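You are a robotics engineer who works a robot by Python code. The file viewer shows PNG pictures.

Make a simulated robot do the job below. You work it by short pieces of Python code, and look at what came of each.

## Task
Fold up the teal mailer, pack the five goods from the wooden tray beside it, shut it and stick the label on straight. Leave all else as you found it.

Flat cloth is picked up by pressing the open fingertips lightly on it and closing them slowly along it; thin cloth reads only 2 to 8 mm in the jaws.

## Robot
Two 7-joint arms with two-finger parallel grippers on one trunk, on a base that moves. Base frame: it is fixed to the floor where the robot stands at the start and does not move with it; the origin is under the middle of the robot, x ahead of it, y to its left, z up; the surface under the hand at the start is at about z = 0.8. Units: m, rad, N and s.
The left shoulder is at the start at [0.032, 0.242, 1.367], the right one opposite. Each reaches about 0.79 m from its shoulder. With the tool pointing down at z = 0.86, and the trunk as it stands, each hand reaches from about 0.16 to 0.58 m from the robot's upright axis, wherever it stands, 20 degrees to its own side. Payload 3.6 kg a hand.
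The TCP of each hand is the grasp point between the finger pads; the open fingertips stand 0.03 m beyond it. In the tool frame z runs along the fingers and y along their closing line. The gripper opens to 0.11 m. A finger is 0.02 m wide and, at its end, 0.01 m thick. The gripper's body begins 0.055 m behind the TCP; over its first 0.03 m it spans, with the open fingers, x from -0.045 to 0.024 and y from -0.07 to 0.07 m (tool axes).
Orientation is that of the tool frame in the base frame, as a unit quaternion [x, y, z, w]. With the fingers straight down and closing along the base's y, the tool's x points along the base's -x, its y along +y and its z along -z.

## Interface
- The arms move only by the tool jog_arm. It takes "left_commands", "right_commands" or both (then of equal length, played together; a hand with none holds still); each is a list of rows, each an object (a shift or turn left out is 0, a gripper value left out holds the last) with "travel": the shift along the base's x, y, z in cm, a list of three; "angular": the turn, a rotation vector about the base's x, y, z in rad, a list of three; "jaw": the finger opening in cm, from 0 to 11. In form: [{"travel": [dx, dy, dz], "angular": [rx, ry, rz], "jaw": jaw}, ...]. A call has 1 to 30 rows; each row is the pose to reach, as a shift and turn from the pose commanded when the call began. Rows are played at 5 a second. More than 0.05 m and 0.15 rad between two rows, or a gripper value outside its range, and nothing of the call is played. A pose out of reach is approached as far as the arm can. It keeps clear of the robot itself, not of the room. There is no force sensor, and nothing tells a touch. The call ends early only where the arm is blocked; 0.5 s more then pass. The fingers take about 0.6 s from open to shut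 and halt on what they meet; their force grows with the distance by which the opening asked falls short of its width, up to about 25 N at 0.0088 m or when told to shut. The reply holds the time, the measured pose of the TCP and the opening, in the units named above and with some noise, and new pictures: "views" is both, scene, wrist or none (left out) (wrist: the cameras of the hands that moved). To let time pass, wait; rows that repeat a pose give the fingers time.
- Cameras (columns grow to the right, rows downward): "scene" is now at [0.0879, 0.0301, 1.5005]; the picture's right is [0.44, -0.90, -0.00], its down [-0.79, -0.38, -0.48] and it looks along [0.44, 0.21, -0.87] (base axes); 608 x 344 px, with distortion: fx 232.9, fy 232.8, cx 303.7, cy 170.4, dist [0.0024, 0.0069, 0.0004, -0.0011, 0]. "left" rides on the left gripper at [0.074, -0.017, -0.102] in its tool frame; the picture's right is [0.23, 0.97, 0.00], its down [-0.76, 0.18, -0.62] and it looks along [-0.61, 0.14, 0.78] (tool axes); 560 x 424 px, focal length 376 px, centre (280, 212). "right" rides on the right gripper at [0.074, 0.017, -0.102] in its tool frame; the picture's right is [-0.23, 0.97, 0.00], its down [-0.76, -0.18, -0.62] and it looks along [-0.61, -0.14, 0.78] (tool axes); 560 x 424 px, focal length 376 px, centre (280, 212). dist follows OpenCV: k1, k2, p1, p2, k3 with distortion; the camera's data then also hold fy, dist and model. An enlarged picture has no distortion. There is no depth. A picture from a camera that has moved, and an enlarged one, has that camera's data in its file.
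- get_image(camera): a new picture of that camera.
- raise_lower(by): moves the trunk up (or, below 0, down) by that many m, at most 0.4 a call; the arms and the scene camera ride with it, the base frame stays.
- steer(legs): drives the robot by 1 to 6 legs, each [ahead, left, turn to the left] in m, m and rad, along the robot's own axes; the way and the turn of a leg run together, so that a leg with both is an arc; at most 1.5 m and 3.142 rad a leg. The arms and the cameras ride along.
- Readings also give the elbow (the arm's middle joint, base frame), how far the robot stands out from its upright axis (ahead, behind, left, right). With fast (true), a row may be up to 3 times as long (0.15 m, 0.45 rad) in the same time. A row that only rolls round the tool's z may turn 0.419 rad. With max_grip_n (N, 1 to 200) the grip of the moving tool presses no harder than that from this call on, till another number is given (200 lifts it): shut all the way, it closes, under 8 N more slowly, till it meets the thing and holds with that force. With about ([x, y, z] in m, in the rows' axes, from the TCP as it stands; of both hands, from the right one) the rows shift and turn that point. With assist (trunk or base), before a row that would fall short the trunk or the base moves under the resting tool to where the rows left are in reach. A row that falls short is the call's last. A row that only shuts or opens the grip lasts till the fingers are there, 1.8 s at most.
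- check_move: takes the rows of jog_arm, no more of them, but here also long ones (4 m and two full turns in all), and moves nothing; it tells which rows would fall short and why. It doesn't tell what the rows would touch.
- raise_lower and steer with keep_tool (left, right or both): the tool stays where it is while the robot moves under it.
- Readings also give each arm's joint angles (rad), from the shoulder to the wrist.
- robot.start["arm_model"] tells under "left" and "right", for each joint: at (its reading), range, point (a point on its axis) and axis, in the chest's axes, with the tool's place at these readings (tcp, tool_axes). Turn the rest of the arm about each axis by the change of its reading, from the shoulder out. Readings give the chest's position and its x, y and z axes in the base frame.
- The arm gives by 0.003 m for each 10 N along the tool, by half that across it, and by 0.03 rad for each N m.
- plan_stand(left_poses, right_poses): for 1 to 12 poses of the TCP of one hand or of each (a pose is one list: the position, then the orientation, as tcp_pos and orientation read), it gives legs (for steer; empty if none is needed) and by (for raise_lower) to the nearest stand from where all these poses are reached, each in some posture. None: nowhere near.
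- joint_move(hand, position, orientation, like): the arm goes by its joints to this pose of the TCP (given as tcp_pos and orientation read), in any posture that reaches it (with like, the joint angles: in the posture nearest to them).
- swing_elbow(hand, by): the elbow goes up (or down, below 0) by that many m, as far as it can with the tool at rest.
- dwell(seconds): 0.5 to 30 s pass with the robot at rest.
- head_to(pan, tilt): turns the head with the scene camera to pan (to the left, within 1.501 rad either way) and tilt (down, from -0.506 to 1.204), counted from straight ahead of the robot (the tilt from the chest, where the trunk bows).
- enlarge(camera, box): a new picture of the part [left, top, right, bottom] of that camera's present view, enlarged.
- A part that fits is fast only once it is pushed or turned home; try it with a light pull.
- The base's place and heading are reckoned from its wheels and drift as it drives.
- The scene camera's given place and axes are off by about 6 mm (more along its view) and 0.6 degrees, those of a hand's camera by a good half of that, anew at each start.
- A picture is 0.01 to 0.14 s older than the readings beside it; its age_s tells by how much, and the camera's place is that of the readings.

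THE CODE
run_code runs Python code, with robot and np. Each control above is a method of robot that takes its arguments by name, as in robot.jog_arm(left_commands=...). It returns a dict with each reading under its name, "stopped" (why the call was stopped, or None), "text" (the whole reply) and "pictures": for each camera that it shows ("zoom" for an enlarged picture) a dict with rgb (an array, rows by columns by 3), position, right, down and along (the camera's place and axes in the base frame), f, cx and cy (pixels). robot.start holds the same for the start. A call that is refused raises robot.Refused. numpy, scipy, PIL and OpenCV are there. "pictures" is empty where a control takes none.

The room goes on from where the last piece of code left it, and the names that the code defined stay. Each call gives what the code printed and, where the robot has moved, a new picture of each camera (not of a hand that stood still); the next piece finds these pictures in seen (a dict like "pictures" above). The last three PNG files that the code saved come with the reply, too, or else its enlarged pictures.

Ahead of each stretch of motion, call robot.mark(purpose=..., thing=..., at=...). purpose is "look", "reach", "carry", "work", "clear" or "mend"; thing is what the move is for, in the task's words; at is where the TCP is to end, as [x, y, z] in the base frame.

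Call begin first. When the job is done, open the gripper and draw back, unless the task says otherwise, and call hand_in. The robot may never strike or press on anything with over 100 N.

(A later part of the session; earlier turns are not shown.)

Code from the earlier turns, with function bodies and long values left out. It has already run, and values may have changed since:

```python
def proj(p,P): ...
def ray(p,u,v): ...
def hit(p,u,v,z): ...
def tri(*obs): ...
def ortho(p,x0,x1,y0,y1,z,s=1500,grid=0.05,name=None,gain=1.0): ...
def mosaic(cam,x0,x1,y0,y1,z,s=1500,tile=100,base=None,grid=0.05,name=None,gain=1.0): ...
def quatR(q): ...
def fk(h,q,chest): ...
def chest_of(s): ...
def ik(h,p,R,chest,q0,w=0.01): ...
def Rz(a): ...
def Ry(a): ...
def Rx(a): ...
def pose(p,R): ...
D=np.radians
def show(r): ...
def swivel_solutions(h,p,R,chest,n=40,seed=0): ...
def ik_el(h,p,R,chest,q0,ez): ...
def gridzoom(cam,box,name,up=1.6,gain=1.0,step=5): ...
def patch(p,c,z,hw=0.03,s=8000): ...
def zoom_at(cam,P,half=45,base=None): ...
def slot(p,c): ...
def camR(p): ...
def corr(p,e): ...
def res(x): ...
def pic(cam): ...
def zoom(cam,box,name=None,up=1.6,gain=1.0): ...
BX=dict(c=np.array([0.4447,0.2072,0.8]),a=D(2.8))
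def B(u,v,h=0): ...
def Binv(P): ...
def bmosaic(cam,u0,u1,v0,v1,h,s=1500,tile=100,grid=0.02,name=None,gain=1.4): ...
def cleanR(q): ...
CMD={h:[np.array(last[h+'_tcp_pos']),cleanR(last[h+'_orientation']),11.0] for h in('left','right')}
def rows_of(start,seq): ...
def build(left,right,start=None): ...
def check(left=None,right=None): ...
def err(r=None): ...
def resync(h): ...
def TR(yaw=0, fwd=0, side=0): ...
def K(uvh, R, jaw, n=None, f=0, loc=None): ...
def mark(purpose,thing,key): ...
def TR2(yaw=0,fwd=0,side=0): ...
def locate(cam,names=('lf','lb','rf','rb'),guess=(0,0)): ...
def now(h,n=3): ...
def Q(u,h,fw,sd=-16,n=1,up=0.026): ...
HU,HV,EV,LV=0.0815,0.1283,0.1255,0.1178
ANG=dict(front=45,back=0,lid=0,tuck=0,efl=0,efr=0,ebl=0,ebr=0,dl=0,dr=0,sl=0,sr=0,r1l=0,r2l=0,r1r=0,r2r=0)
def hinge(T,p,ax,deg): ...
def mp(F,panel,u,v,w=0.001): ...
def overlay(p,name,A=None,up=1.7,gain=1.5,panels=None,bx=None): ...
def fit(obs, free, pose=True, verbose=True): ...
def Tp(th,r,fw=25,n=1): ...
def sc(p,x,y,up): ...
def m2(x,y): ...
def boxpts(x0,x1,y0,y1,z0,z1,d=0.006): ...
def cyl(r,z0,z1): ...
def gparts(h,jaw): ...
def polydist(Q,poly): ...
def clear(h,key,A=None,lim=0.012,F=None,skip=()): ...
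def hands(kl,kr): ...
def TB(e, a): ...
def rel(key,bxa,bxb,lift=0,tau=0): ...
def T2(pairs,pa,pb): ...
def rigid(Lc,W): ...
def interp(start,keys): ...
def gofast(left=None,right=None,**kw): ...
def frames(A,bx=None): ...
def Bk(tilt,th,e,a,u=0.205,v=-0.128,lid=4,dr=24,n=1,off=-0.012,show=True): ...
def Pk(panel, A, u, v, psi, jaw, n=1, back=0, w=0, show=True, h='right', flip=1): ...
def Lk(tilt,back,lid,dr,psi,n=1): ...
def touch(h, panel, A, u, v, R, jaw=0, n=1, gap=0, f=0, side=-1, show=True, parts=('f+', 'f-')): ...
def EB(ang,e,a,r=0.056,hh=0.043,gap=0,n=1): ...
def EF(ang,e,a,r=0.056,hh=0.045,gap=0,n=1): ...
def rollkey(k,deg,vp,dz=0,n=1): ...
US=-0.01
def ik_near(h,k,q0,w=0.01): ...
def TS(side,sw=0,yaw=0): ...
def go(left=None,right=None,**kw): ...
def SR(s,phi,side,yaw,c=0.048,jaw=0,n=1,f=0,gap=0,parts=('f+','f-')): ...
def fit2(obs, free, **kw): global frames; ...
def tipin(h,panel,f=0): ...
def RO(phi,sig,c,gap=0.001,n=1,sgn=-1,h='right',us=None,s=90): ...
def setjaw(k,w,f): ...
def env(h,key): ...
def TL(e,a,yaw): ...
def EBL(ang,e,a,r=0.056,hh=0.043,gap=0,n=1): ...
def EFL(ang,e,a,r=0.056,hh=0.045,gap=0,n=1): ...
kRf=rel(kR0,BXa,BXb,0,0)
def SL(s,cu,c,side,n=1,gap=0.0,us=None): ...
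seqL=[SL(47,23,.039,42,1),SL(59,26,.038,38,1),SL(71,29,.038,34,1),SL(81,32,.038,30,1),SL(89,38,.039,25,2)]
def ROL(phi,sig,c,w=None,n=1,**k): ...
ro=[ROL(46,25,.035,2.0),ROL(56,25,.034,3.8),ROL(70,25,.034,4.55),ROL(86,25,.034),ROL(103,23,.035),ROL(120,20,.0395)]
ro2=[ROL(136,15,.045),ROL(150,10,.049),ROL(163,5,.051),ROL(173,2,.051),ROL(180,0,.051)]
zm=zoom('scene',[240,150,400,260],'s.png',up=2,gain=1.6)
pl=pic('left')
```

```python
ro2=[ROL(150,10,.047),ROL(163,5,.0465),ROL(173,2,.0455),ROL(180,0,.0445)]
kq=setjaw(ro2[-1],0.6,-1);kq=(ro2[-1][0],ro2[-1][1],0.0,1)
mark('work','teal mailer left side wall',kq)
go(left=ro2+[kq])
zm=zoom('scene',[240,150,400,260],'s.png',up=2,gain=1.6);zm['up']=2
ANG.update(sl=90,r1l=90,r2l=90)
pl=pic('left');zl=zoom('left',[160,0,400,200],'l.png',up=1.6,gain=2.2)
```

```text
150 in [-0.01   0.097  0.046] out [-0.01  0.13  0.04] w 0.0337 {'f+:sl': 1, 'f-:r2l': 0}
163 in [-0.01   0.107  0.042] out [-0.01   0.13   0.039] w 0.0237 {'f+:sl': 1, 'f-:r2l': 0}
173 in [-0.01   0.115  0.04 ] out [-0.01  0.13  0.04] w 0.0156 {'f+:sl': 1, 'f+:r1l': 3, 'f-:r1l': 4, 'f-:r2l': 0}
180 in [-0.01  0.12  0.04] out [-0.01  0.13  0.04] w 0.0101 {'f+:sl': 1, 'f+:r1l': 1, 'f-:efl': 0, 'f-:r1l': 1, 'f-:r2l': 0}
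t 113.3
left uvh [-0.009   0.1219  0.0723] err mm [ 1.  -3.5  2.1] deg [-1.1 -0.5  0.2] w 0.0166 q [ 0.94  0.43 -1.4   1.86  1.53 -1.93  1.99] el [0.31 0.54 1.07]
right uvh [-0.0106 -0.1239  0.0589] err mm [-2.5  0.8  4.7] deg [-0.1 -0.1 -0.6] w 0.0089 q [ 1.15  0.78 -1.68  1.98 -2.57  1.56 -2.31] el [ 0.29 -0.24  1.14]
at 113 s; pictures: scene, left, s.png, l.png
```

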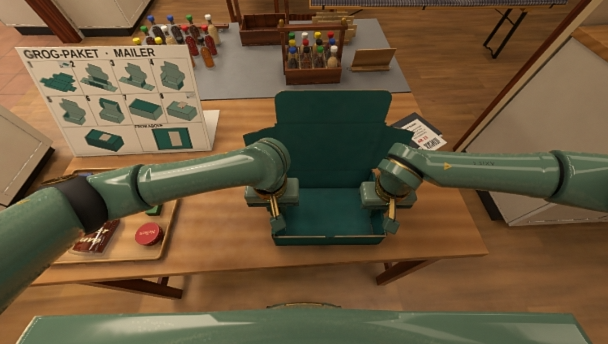

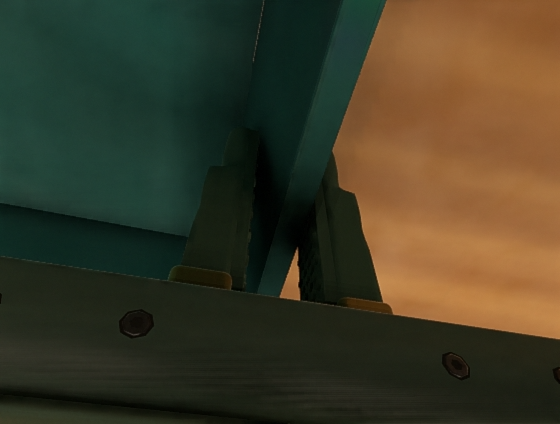

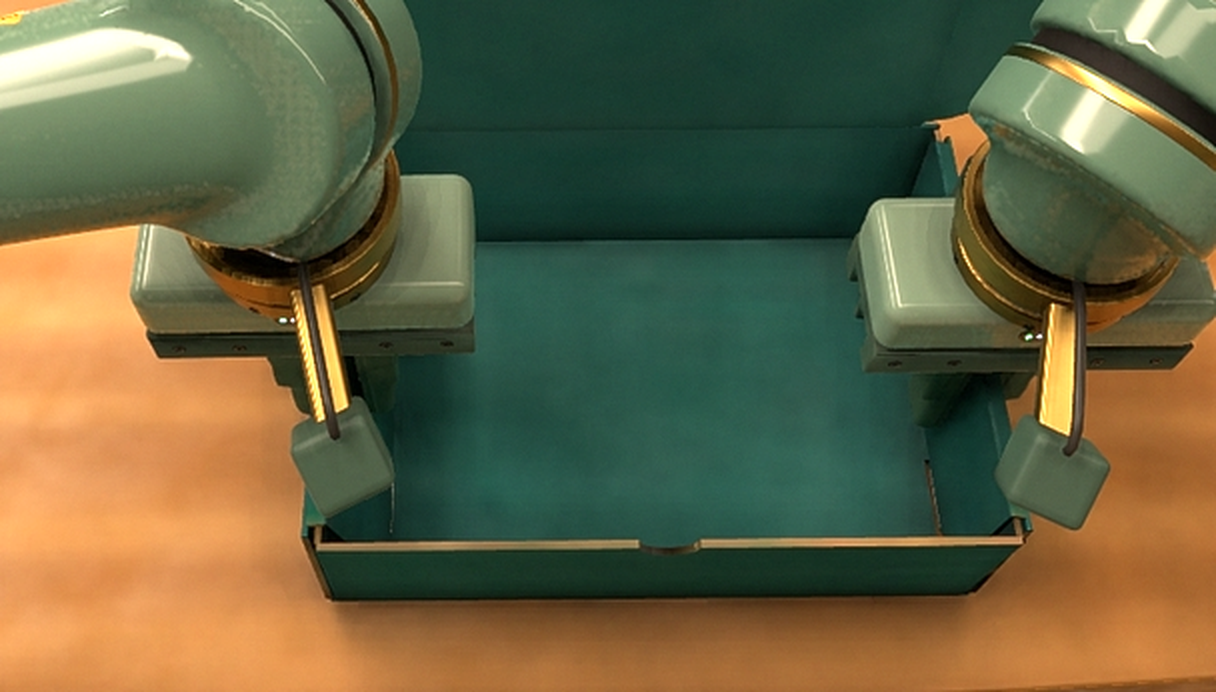

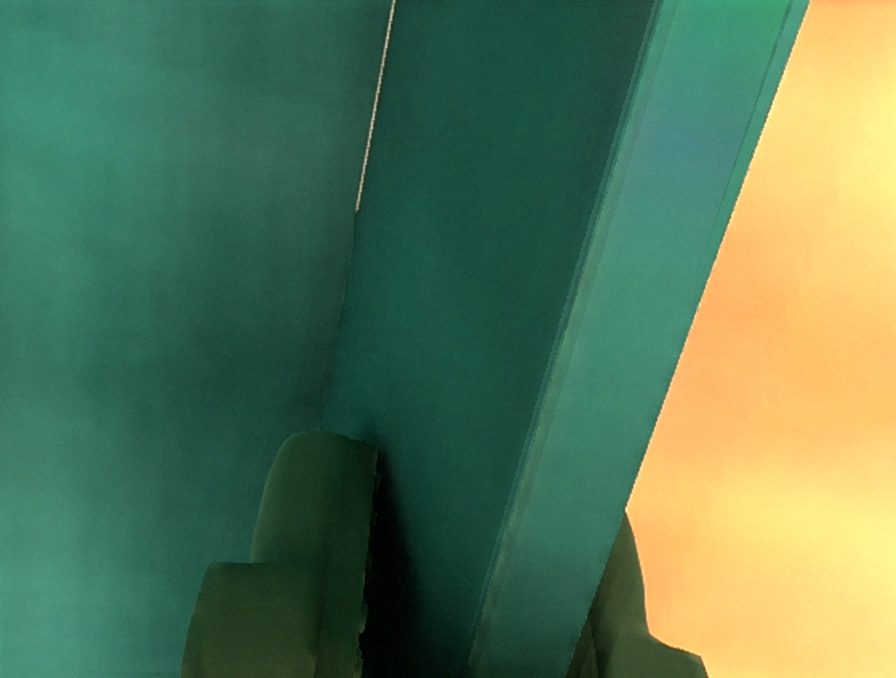

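```python
kq2=(kq[0]+[0,-0.001,0.006],kq[1],0,2)
mark('work','teal mailer left side wall',kq2)
go(left=[kq2])
zm=zoom('scene',[240,150,400,260],'s.png',up=2,gain=1.6);zm['up']=2
zl=zoom('left',[160,0,400,200],'l.png',up=1.6,gain=2.2)
```

```text
t 114.0
left uvh [-0.01    0.1229  0.0756] err mm [-0.  -1.5 -0.6] deg [-0.7 -0.3  0.3] w 0.015 q [ 0.95  0.43 -1.4   1.87  1.55 -1.95  2.01] el [0.31 0.55 1.07]
right uvh [-0.0102 -0.1249  0.0588] err mm [-2.1 -0.2  4.6] deg [ 0.3  0.  -0.5] w 0.0089 q [ 1.14  0.78 -1.68  1.98 -2.57  1.55 -2.31] el [ 0.29 -0.24  1.14]
at 114 s; pictures: scene, left, s.png, l.png
```

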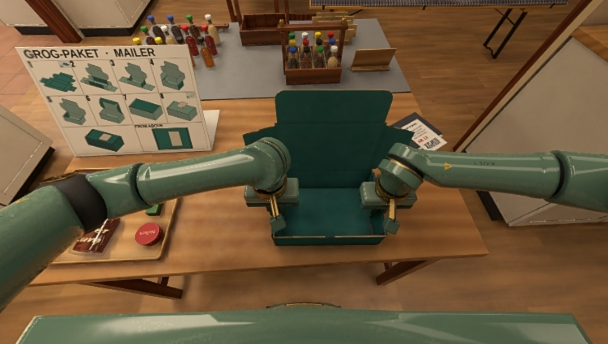

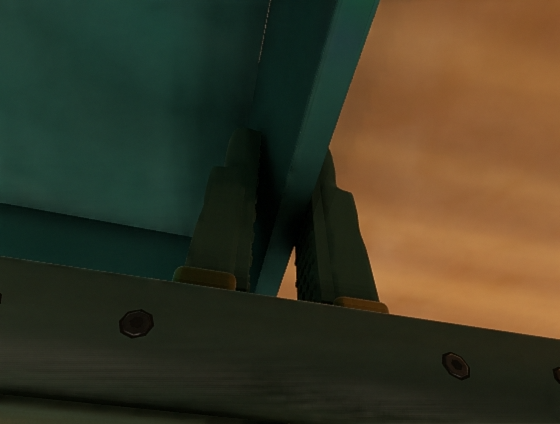

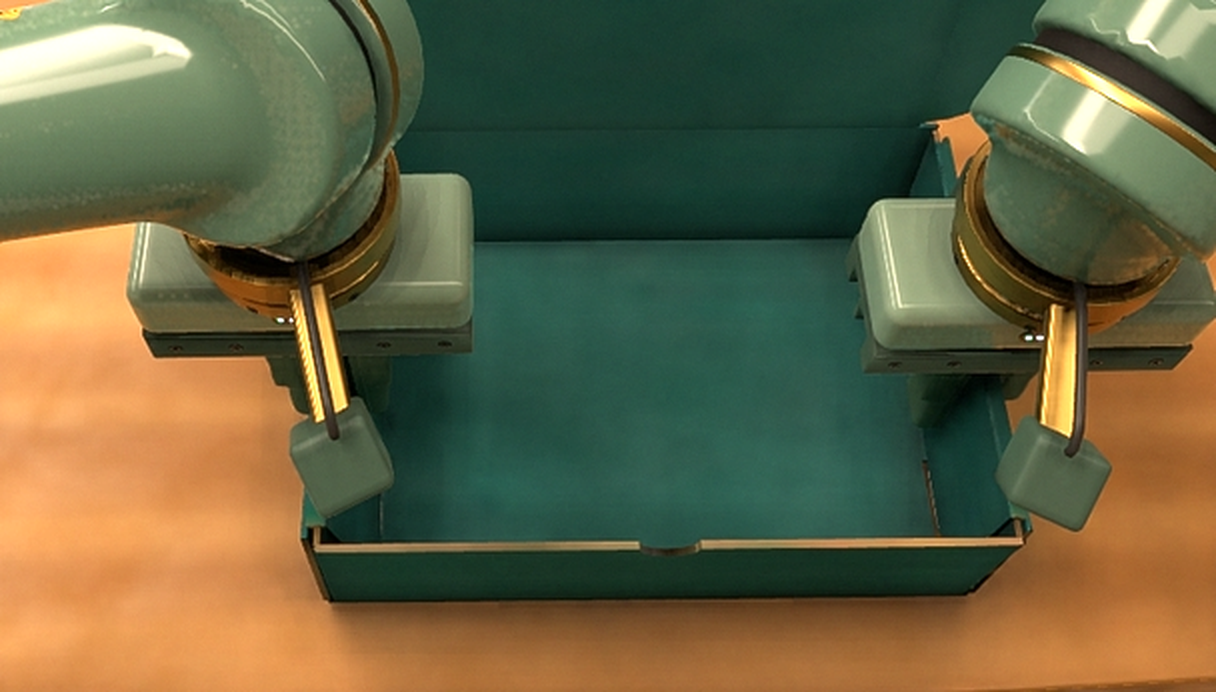

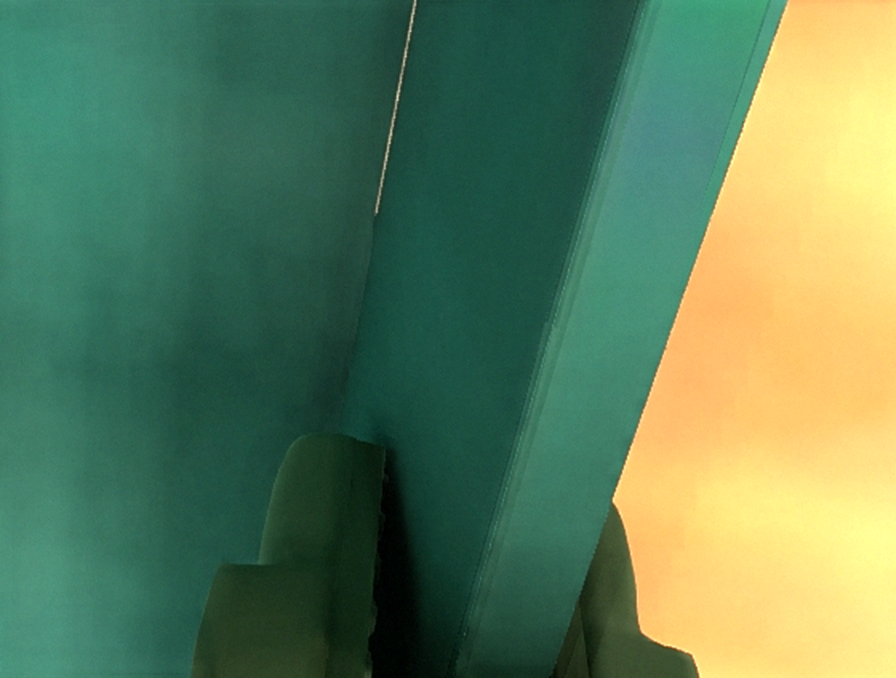

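```python
R_=kq[1]
def KW(h,w,jaw,n,sg=1,us=None):  # outer pad at the wall's outer face for opening w (m)
    return (B(US if us is None else us,sg*(HV+0.0011-w/2),h+0.03),R_,jaw,n)
ks=[KW(0.045,0.022,2.4,2),KW(0.017,0.022,2.4,2),KW(0.020,0.011,0,3)]
for k in ks:print(clear('left',k,dict(r1l=86,r2l=86),lim=0.006))
mark('mend','teal mailer left side wall',ks[-1])
go(left=ks)
zm=zoom('scene',[240,150,400,260],'s.png',up=2,gain=1.6);zm['up']=2
zl=zoom('left',[160,0,400,200],'l.png',up=1.6,gain=2.2)
```

```text
{'f+:sl': 1, 'f+:r1l': 2}
{'f+:sl': 1, 'f+:r1l': 1, 'f-:r2l': 4, 'carr:sl': 5, 'carr:r1l': 5}
{'f+:efl': 1, 'f+:ebl': 5, 'f+:sl': -1, 'f+:r1l': 1, 'f+:r2l': 2, 'f-:efl': 0, 'f-:ebl': 5, 'f-:sl': 3, 'f-:r1l': 1, 'f-:r2l': -1}
t 116.1
left uvh [-0.0083  0.1246  0.0515] err mm [1.7 0.7 1.5] deg [ 0.2 -0.2  0.4] w 0.0088 q [ 0.92  0.41 -1.42  1.81  1.48 -1.9   1.96] el [0.31 0.54 1.06]
right uvh [-0.0103 -0.1246  0.0581] err mm [-2.2  0.1  3.9] deg [-0.1 -0.2 -0.2] w 0.0089 q [ 1.15  0.78 -1.68  1.98 -2.57  1.55 -2.31] el [ 0.29 -0.24  1.14]
at 116 s; pictures: scene, left, s.png, l.png
```

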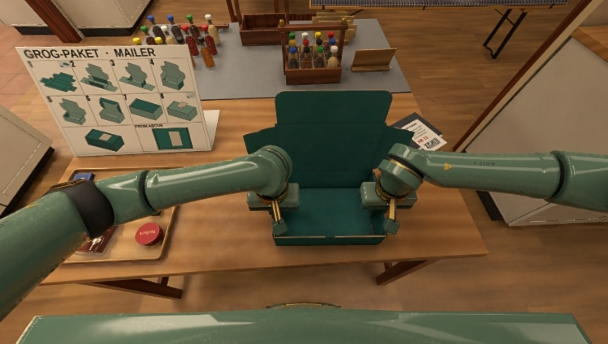

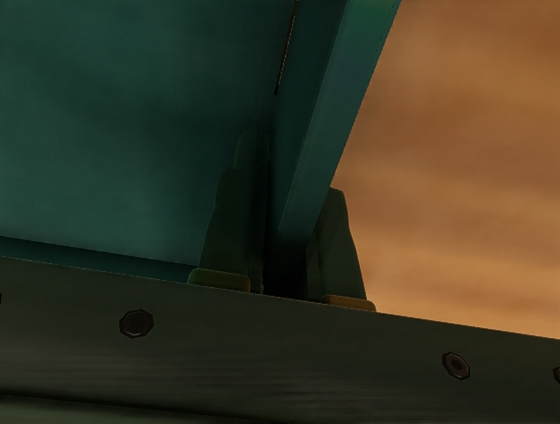

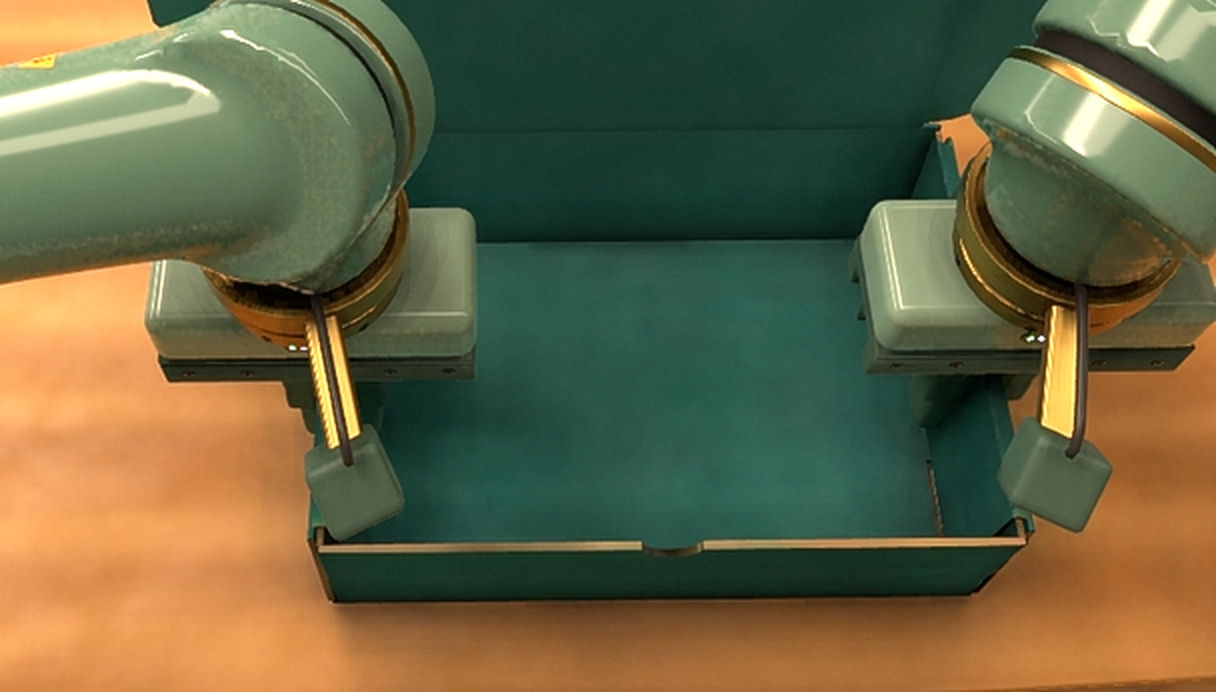

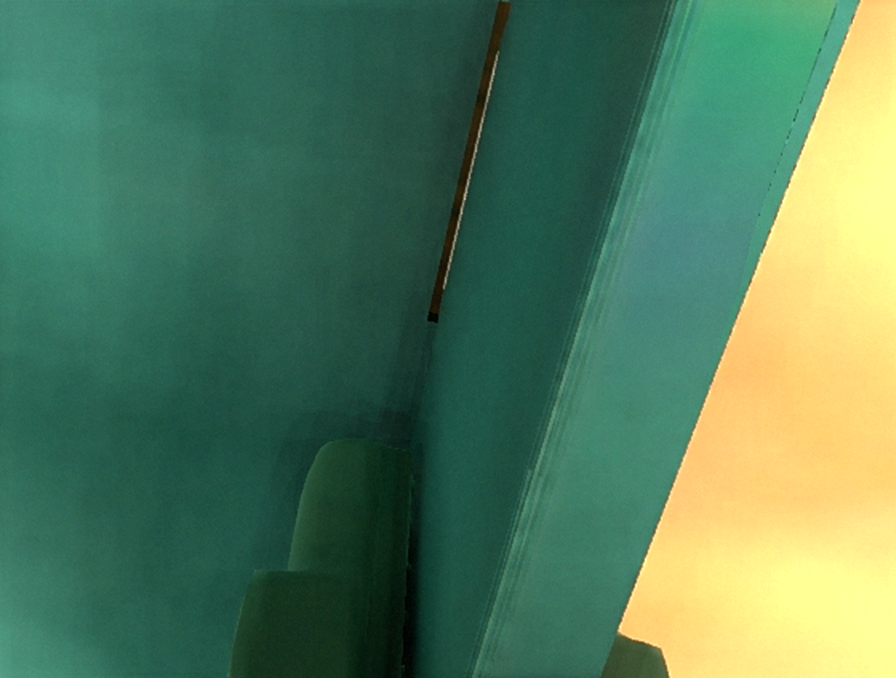

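```python
sh=np.array([0.03,0.06,0])
pL=CMD['left'][0].copy();RL=CMD['left'][1];pR=kRf[0].copy();RR=kRf[1]
L=[(pL+sh*0.1+[0,0,0.005],RL,0,1),(pL+sh*0.9+[0,0,0.005],RL,0,3),(pL+sh+[0,0,-0.001],RL,0,1),(pL+sh+[0,0,-0.005],RL,0,1)]
Rr_=[(pR+sh*0.1+[0,0,0.003],RR,0,1),(pR+sh*0.9+[0,0,0.003],RR,0,3),(pR+sh+[0,0,-0.002],RR,0,1),(pR+sh+[0,0,-0.006],RR,0,1)]
mark('carry','teal mailer',L[-1])
go(left=L,right=Rr_)
BX['c']=BX['c']+sh
mark('clear','teal mailer',L[-1])
go(left=[(pL+sh,RL,3.5,2)],right=[(pR+sh,RR,3.5,2)])
zm=zoom('scene',[215,135,375,245],'s.png',up=2,gain=1.6);zm['up']=2
zl=zoom('left',[160,0,400,200],'l.png',up=1.6,gain=2.2)
zr=zoom('right',[160,0,400,200],'r.png',up=1.6,gain=2.2)
```

```text
t 117.5
left uvh [0.0193 0.1827 0.0513] err mm [-0.5 -1.3  6.3] deg [ 0.2 -0.2  0.2] w 0.0088 q [ 0.91  0.56 -1.36  1.79  1.49 -1.82  1.76] el [0.29 0.58 1.07]
right uvh [ 0.0185 -0.0668  0.0588] err mm [-3.2 -2.2  5.6] deg [-0.2 -0.  -0.6] w 0.0089 q [ 1.16  0.56 -1.66  1.8  -2.55  1.61 -2.31] el [ 0.32 -0.19  1.13]
t 118.8
left uvh [-0.0089  0.1248  0.05  ] err mm [ 1.1  0.9 -0. ] deg [-0.2  0.2  0.3] w 0.0346 q [ 0.91  0.56 -1.35  1.79  1.49 -1.82  1.76] el [0.29 0.58 1.07]
right uvh [-0.0113 -0.1232  0.0588] err mm [-3.2  1.5 -0.4] deg [-0.1 -0.  -0.1] w 0.0346 q [ 1.16  0.57 -1.66  1.81 -2.55  1.61 -2.31] el [ 0.32 -0.19  1.13]
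at 119 s; pictures: scene, right, left, s.png, l.png, r.png
```

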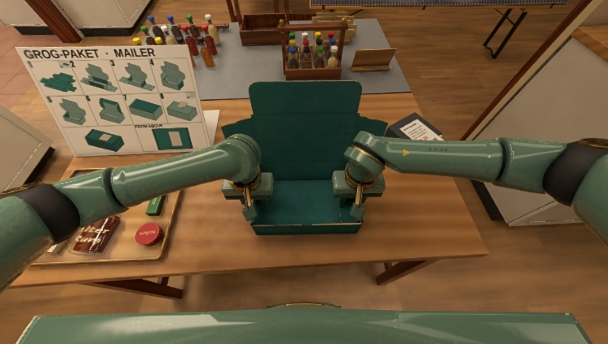

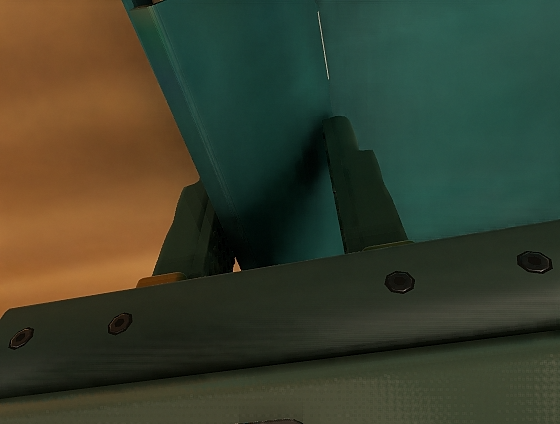

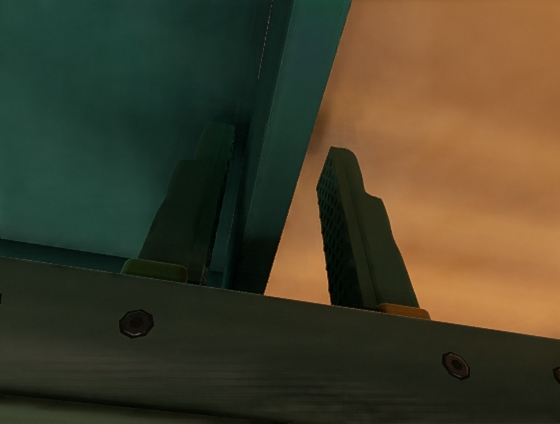

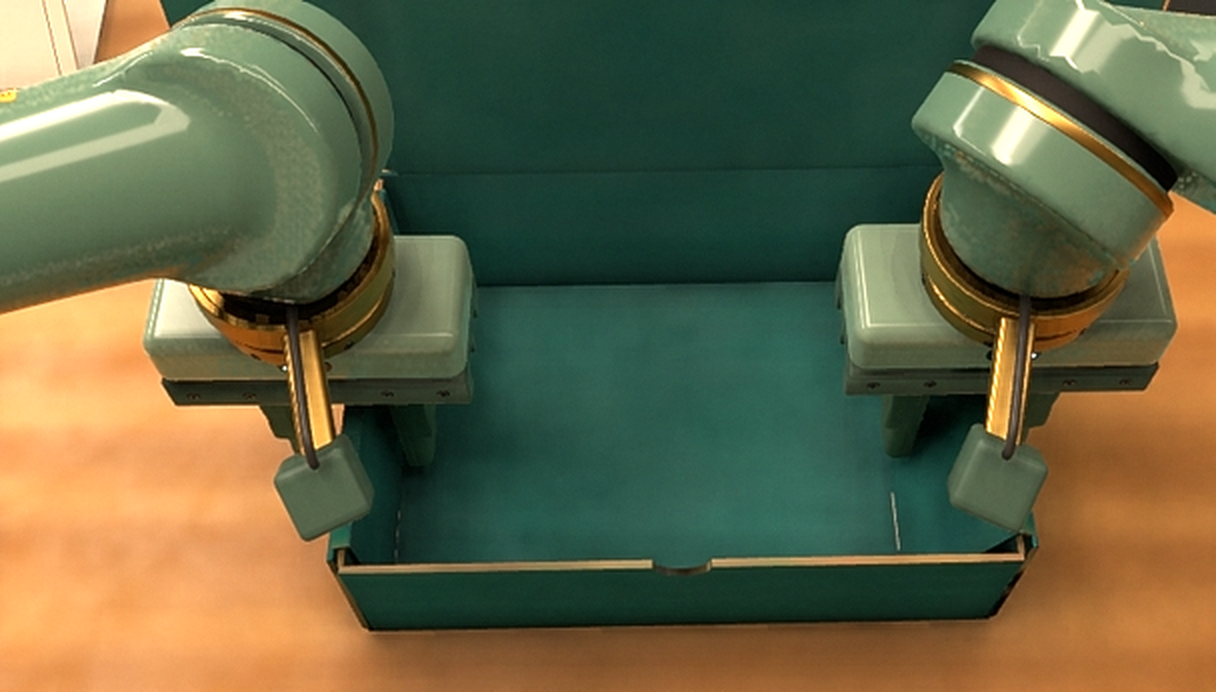

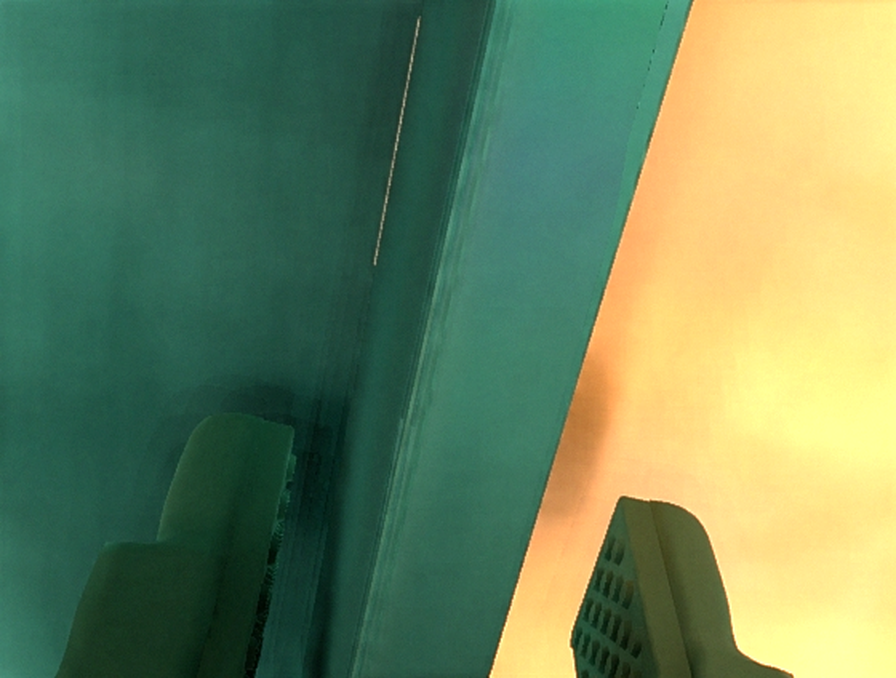

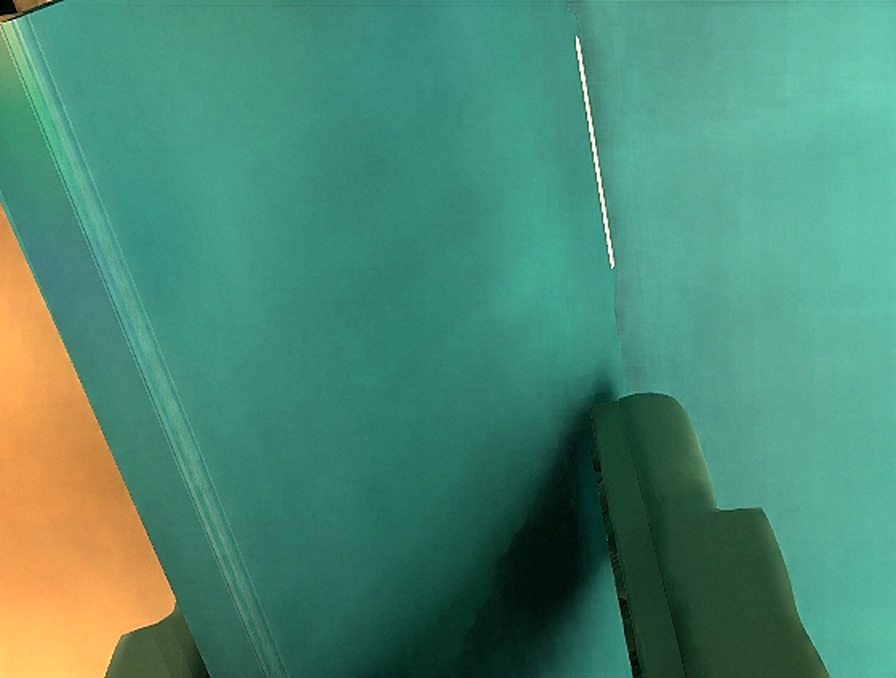

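```python
z1=zoom('scene',[250,208,290,240],'a.png',up=2.2,gain=2.2)
z2=zoom('scene',[330,208,370,240],'b.png',up=2.2,gain=2.2)
z3=zoom('left',[220,0,330,90],'c.png',up=2,gain=2.6)
print(z1['rgb'].shape)
```

```text
(346, 608, 3)
at 119 s; pictures: a.png, b.png, c.png
```

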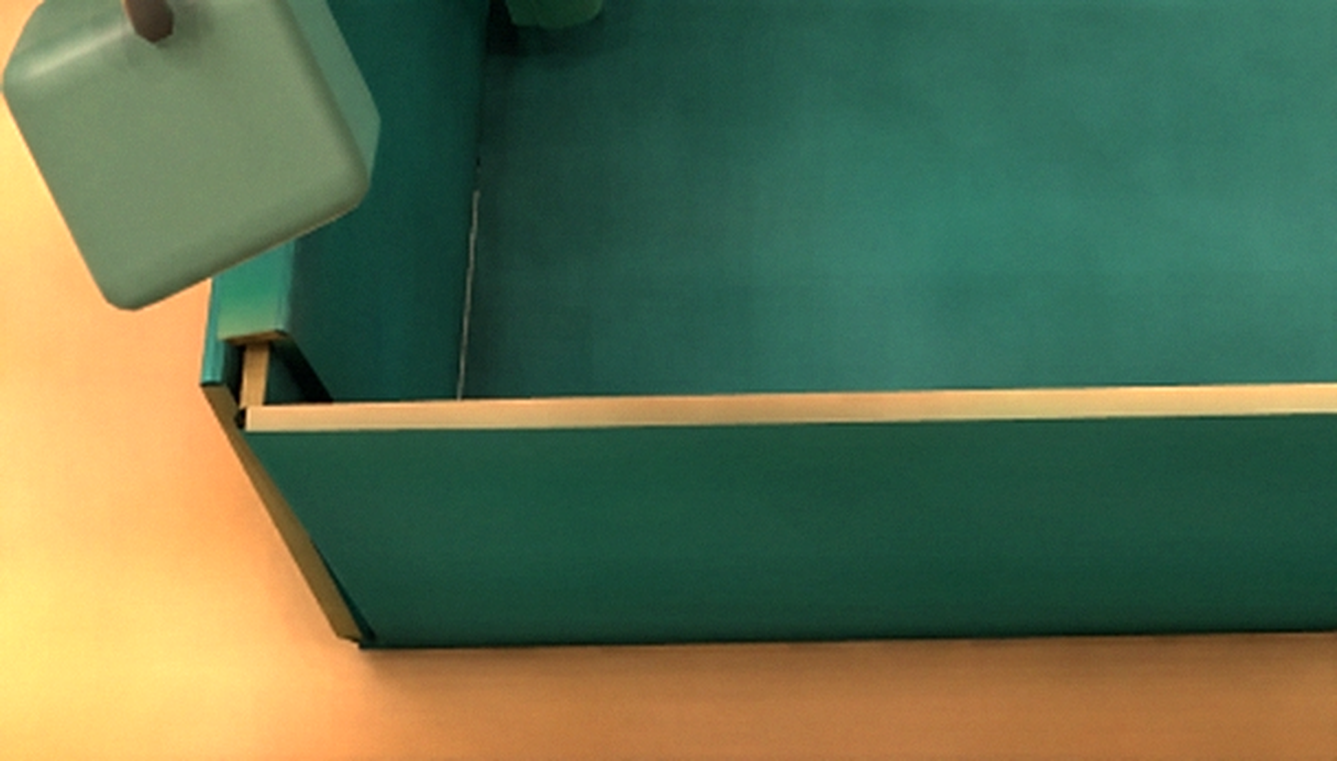

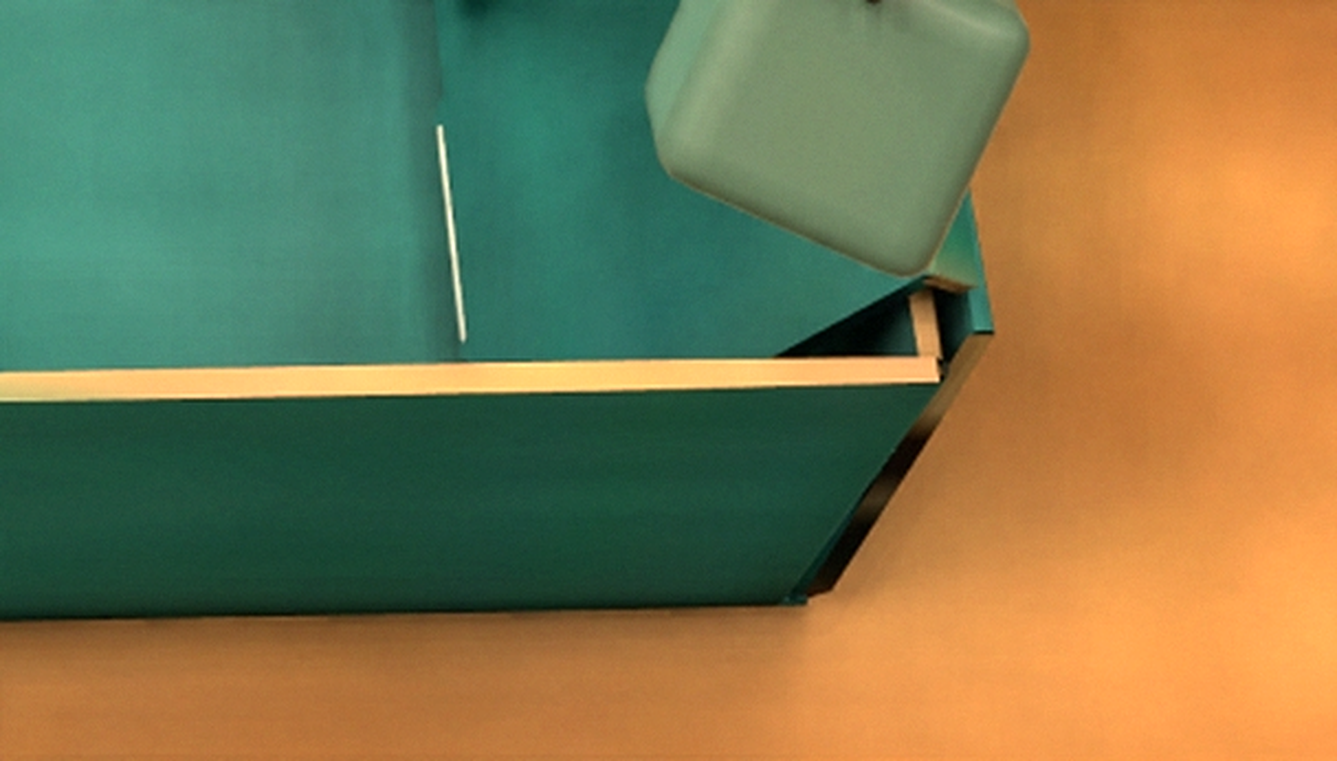

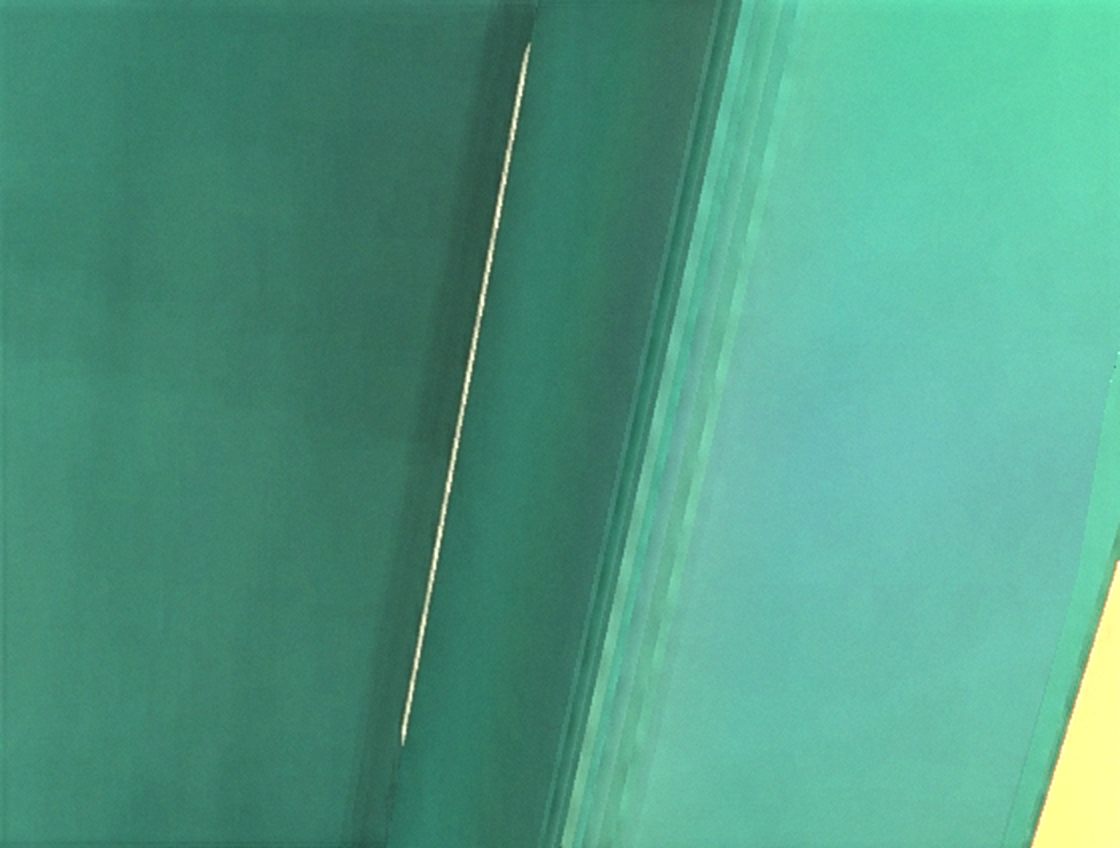

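```python
z1['up']=z2['up']=2.2;z3['up']=2
fit([(z1,247,420,'front',-0.1647,EV),(z2,938,368,'front',-0.1647,-EV),(z1,366,640,'front',-0.083,EV),(z2,798,598,'front',-0.083,-EV),(z1,212,384,'sl',-0.083,0.212),(z2,983,332,'sr',-0.083,-0.212)],['front','sl','sr'])
def H(p,x,y,h):
    up=p.get('up',1);return Binv(hit(p,(x+.5)/up-.5,(y+.5)/up-.5,0.8+h)).round(4)
print('left tab, hand cam',H(z3,529,43,0.0022),H(z3,403,744,0.0022))
print('left tab, scene',H(z1,477,190,0.0022),H(z1,460,398,0.0022))
print('right tab, scene',H(z2,440,126,0.0022),H(z2,463,341,0.0022))
def onU(p,x,y,u):
    up=p.get('up',1);d=ray(p,(x+.5)/up-.5,(y+.5)/up-.5);o=Binv(p['position']);dd=Rz(BX['a']).T@d;return (o+dd*(u-o[0])/dd[0]).round(4)
print('left ridge end',onU(z1,228,340,-0.079),onU(z1,283,335,-0.079))
print('right ridge end',onU(z2,972,290,-0.079),onU(z2,925,280,-0.079))
```

```text
c [0.4297 0.1925 0.8   ] a 0.54 {'front': 86.6, 'sl': 89.2, 'sr': 88.4} res mm [0.5 0.5 2.  2.1 0.9 1. ]
left tab, hand cam [-0.0546  0.1191  0.0022] [-0.0286  0.1191  0.0022]
left tab, scene [-0.0294  0.1194  0.0022] [-0.054   0.1194  0.0022]
right tab, scene [-0.0259 -0.0941  0.0022] [-0.0516 -0.0939  0.0022]
left ridge end [-0.079   0.1267  0.0882] [-0.079   0.1212  0.0893]
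right ridge end [-0.079  -0.1285  0.0882] [-0.079  -0.1233  0.0911]
at 119 s; pictures: none, as the robot has not moved
```

```python
ANG.update(sl=89.5,sr=89,r1l=79,r2l=100,r1r=61,r2r=101)
R_=TR(0,0,0)
pL=CMD['left'][0];print(Binv(pL),Binv(CMD['right'][0]))
L=[K((US,0.127,0.06),R_,3.5,1),K((US,0.125,0.102),R_,3.0,1),K((US,0.124,0.102),R_,0,1),K((US,0.124,0.093),R_,0,1),K((US,0.124,0.0825),R_,0,2)]
Rk=[KW(0.029,0.040,4.1,2,sg=-1),KW(0.022,0.040,4.1,1,sg=-1),KW(0.022,0.040,4.1,3,sg=-1),KW(0.019,0.028,2.8,1,sg=-1),KW(0.0165,0.018,1.8,1,sg=-1),KW(0.015,0.011,0.6,1,sg=-1),KW(0.013,0.0095,0,2,sg=-1)]
for k in Rk[:2]:print(clear('right',k,lim=0.005))
mark('mend','teal mailer right side wall',Rk[-1])
go(left=L,right=Rk)
z1=zoom('scene',[250,208,290,240],'a.png',up=2.2,gain=2.2)
z2=zoom('scene',[330,208,370,240],'b.png',up=2.2,gain=2.2)
z3=zoom('right',[220,0,330,110],'c.png',up=2,gain=2.6)
z1['up']=z2['up']=2.2;z3['up']=2
```

```text
[-0.0071896   0.13189988  0.05      ] [-0.00850454 -0.11672701  0.05922672]
{'f-:efr': 3, 'f-:sr': -1, 'f-:r1r': 1}
{'f-:efr': 3, 'f-:sr': -1, 'f-:r1r': -1}
t 121.5
left uvh [-0.008   0.1241  0.1166] err mm [2.  0.1 4.1] deg [ 0.  -0.2  0.4] w 0.0002 q [ 1.04  0.57 -1.35  1.93  1.7  -2.    1.96] el [0.32 0.59 1.1 ]
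right uvh [-0.0141 -0.1228  0.0466] err mm [-4.1  1.9  3.6] deg [-0.2  0.1 -0.1] w 0.0087 q [ 1.14  0.58 -1.66  1.8  -2.55  1.58 -2.31] el [ 0.32 -0.19  1.12]
at 121 s; pictures: scene, right, left, a.png, b.png, c.png
```

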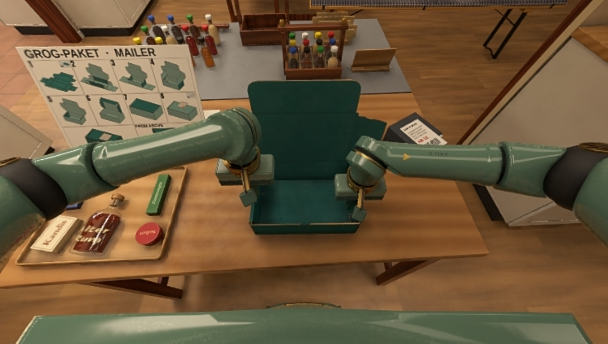

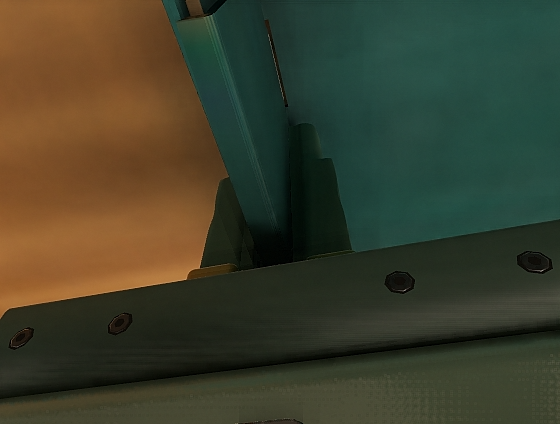

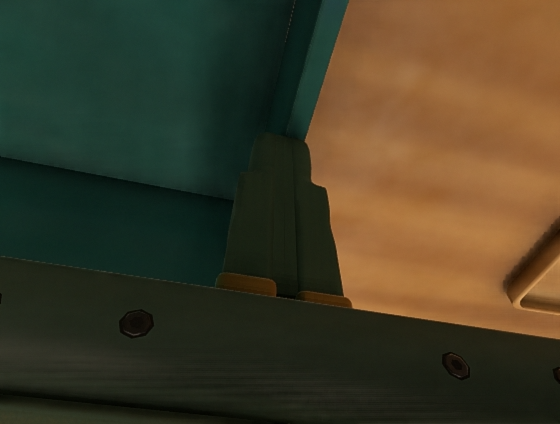

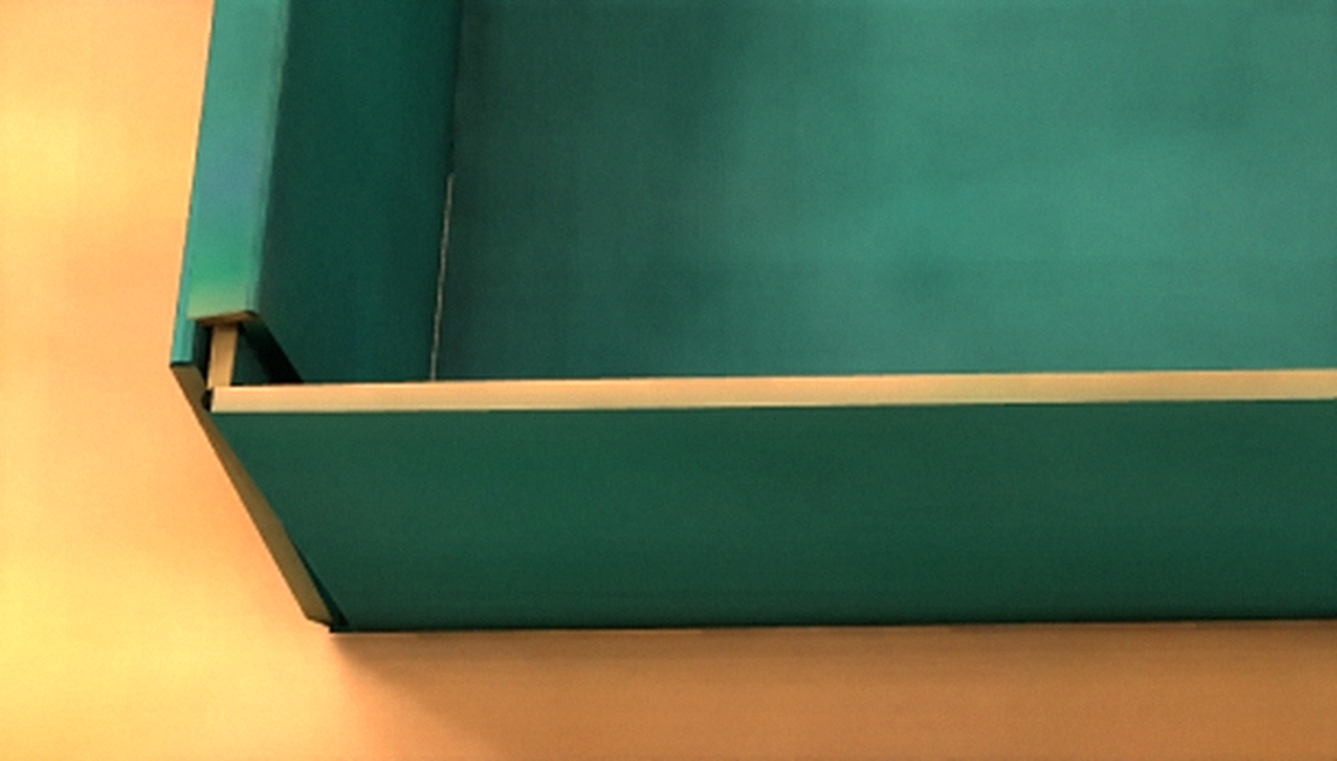

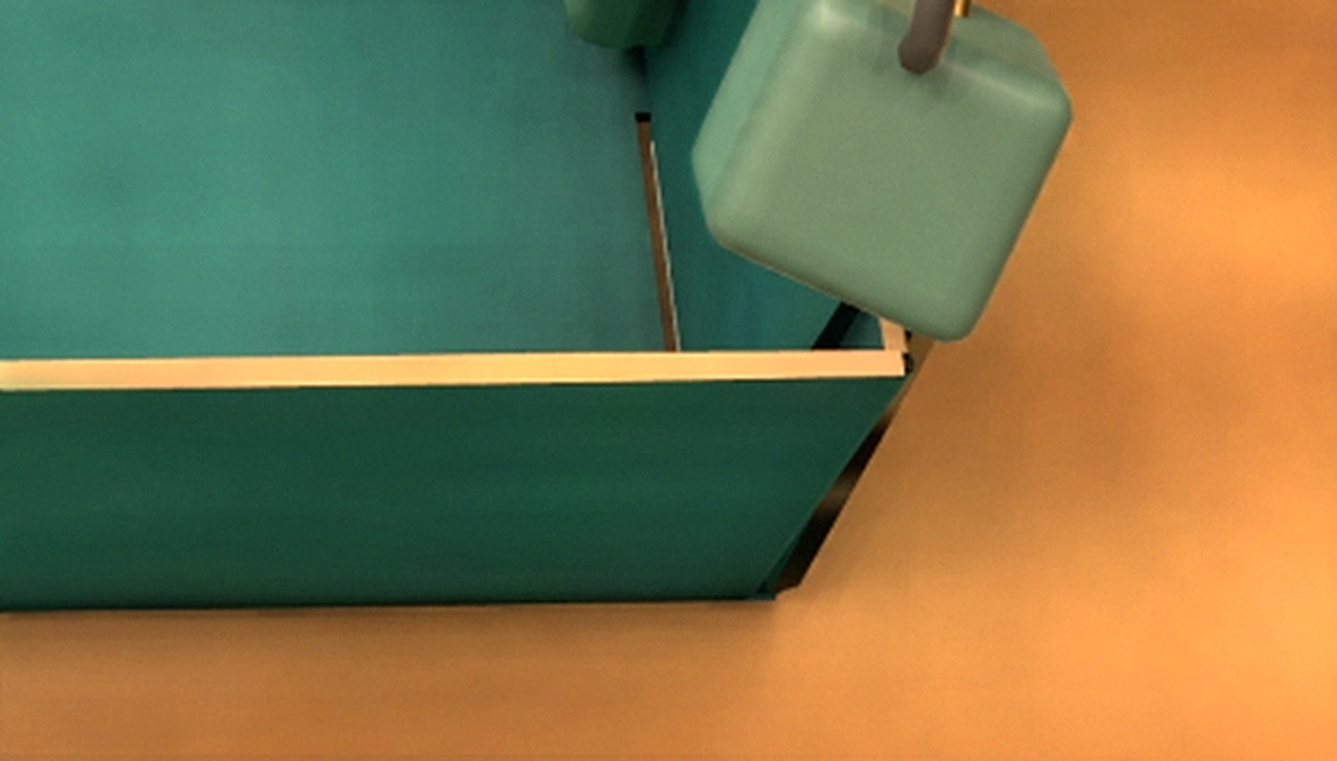

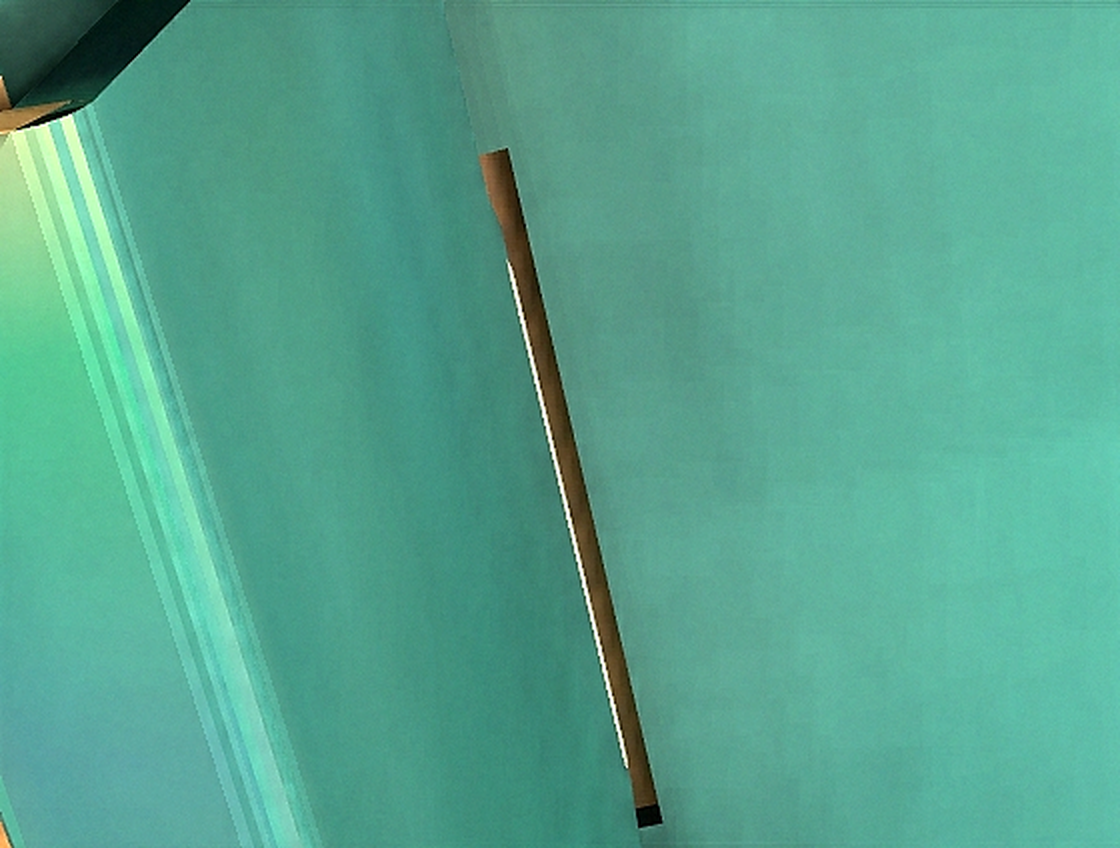

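```python
a,b=H(z3,508,149,0.0022),H(z3,662,823,0.0022);print('slot',a,b,(a+b)/2)
for h in(0,0.001,0.002,0.003,0.004):
    a,b=H(z3,510,260,h),H(z3,627,768,h);print(h,a,b,(a+b)/2)
z4=zoom('right',[150,0,260,60],'c.png',up=2,gain=2.2);z4['up']=2
z5=zoom('left',[250,0,350,80],'b.png',up=2,gain=2.4);z5['up']=2
```

```text
slot [-0.0598 -0.1162  0.0022] [-0.0258 -0.1164  0.0022] [-0.0428 -0.1163  0.0022]
0 [-0.0546 -0.1175  0.    ] [-0.0284 -0.1177  0.    ] [-0.0415 -0.1176  0.    ]
0.001 [-0.0548 -0.1174  0.001 ] [-0.0288 -0.1176  0.001 ] [-0.0418 -0.1175  0.001 ]
0.002 [-0.055  -0.1174  0.002 ] [-0.0292 -0.1175  0.002 ] [-0.0421  -0.11745  0.002  ]
0.003 [-0.0552 -0.1173  0.003 ] [-0.0296 -0.1174  0.003 ] [-0.0424  -0.11735  0.003  ]
0.004 [-0.0554 -0.1172  0.004 ] [-0.03   -0.1174  0.004 ] [-0.0427 -0.1173  0.004 ]
at 121 s; pictures: c.png, b.png
```

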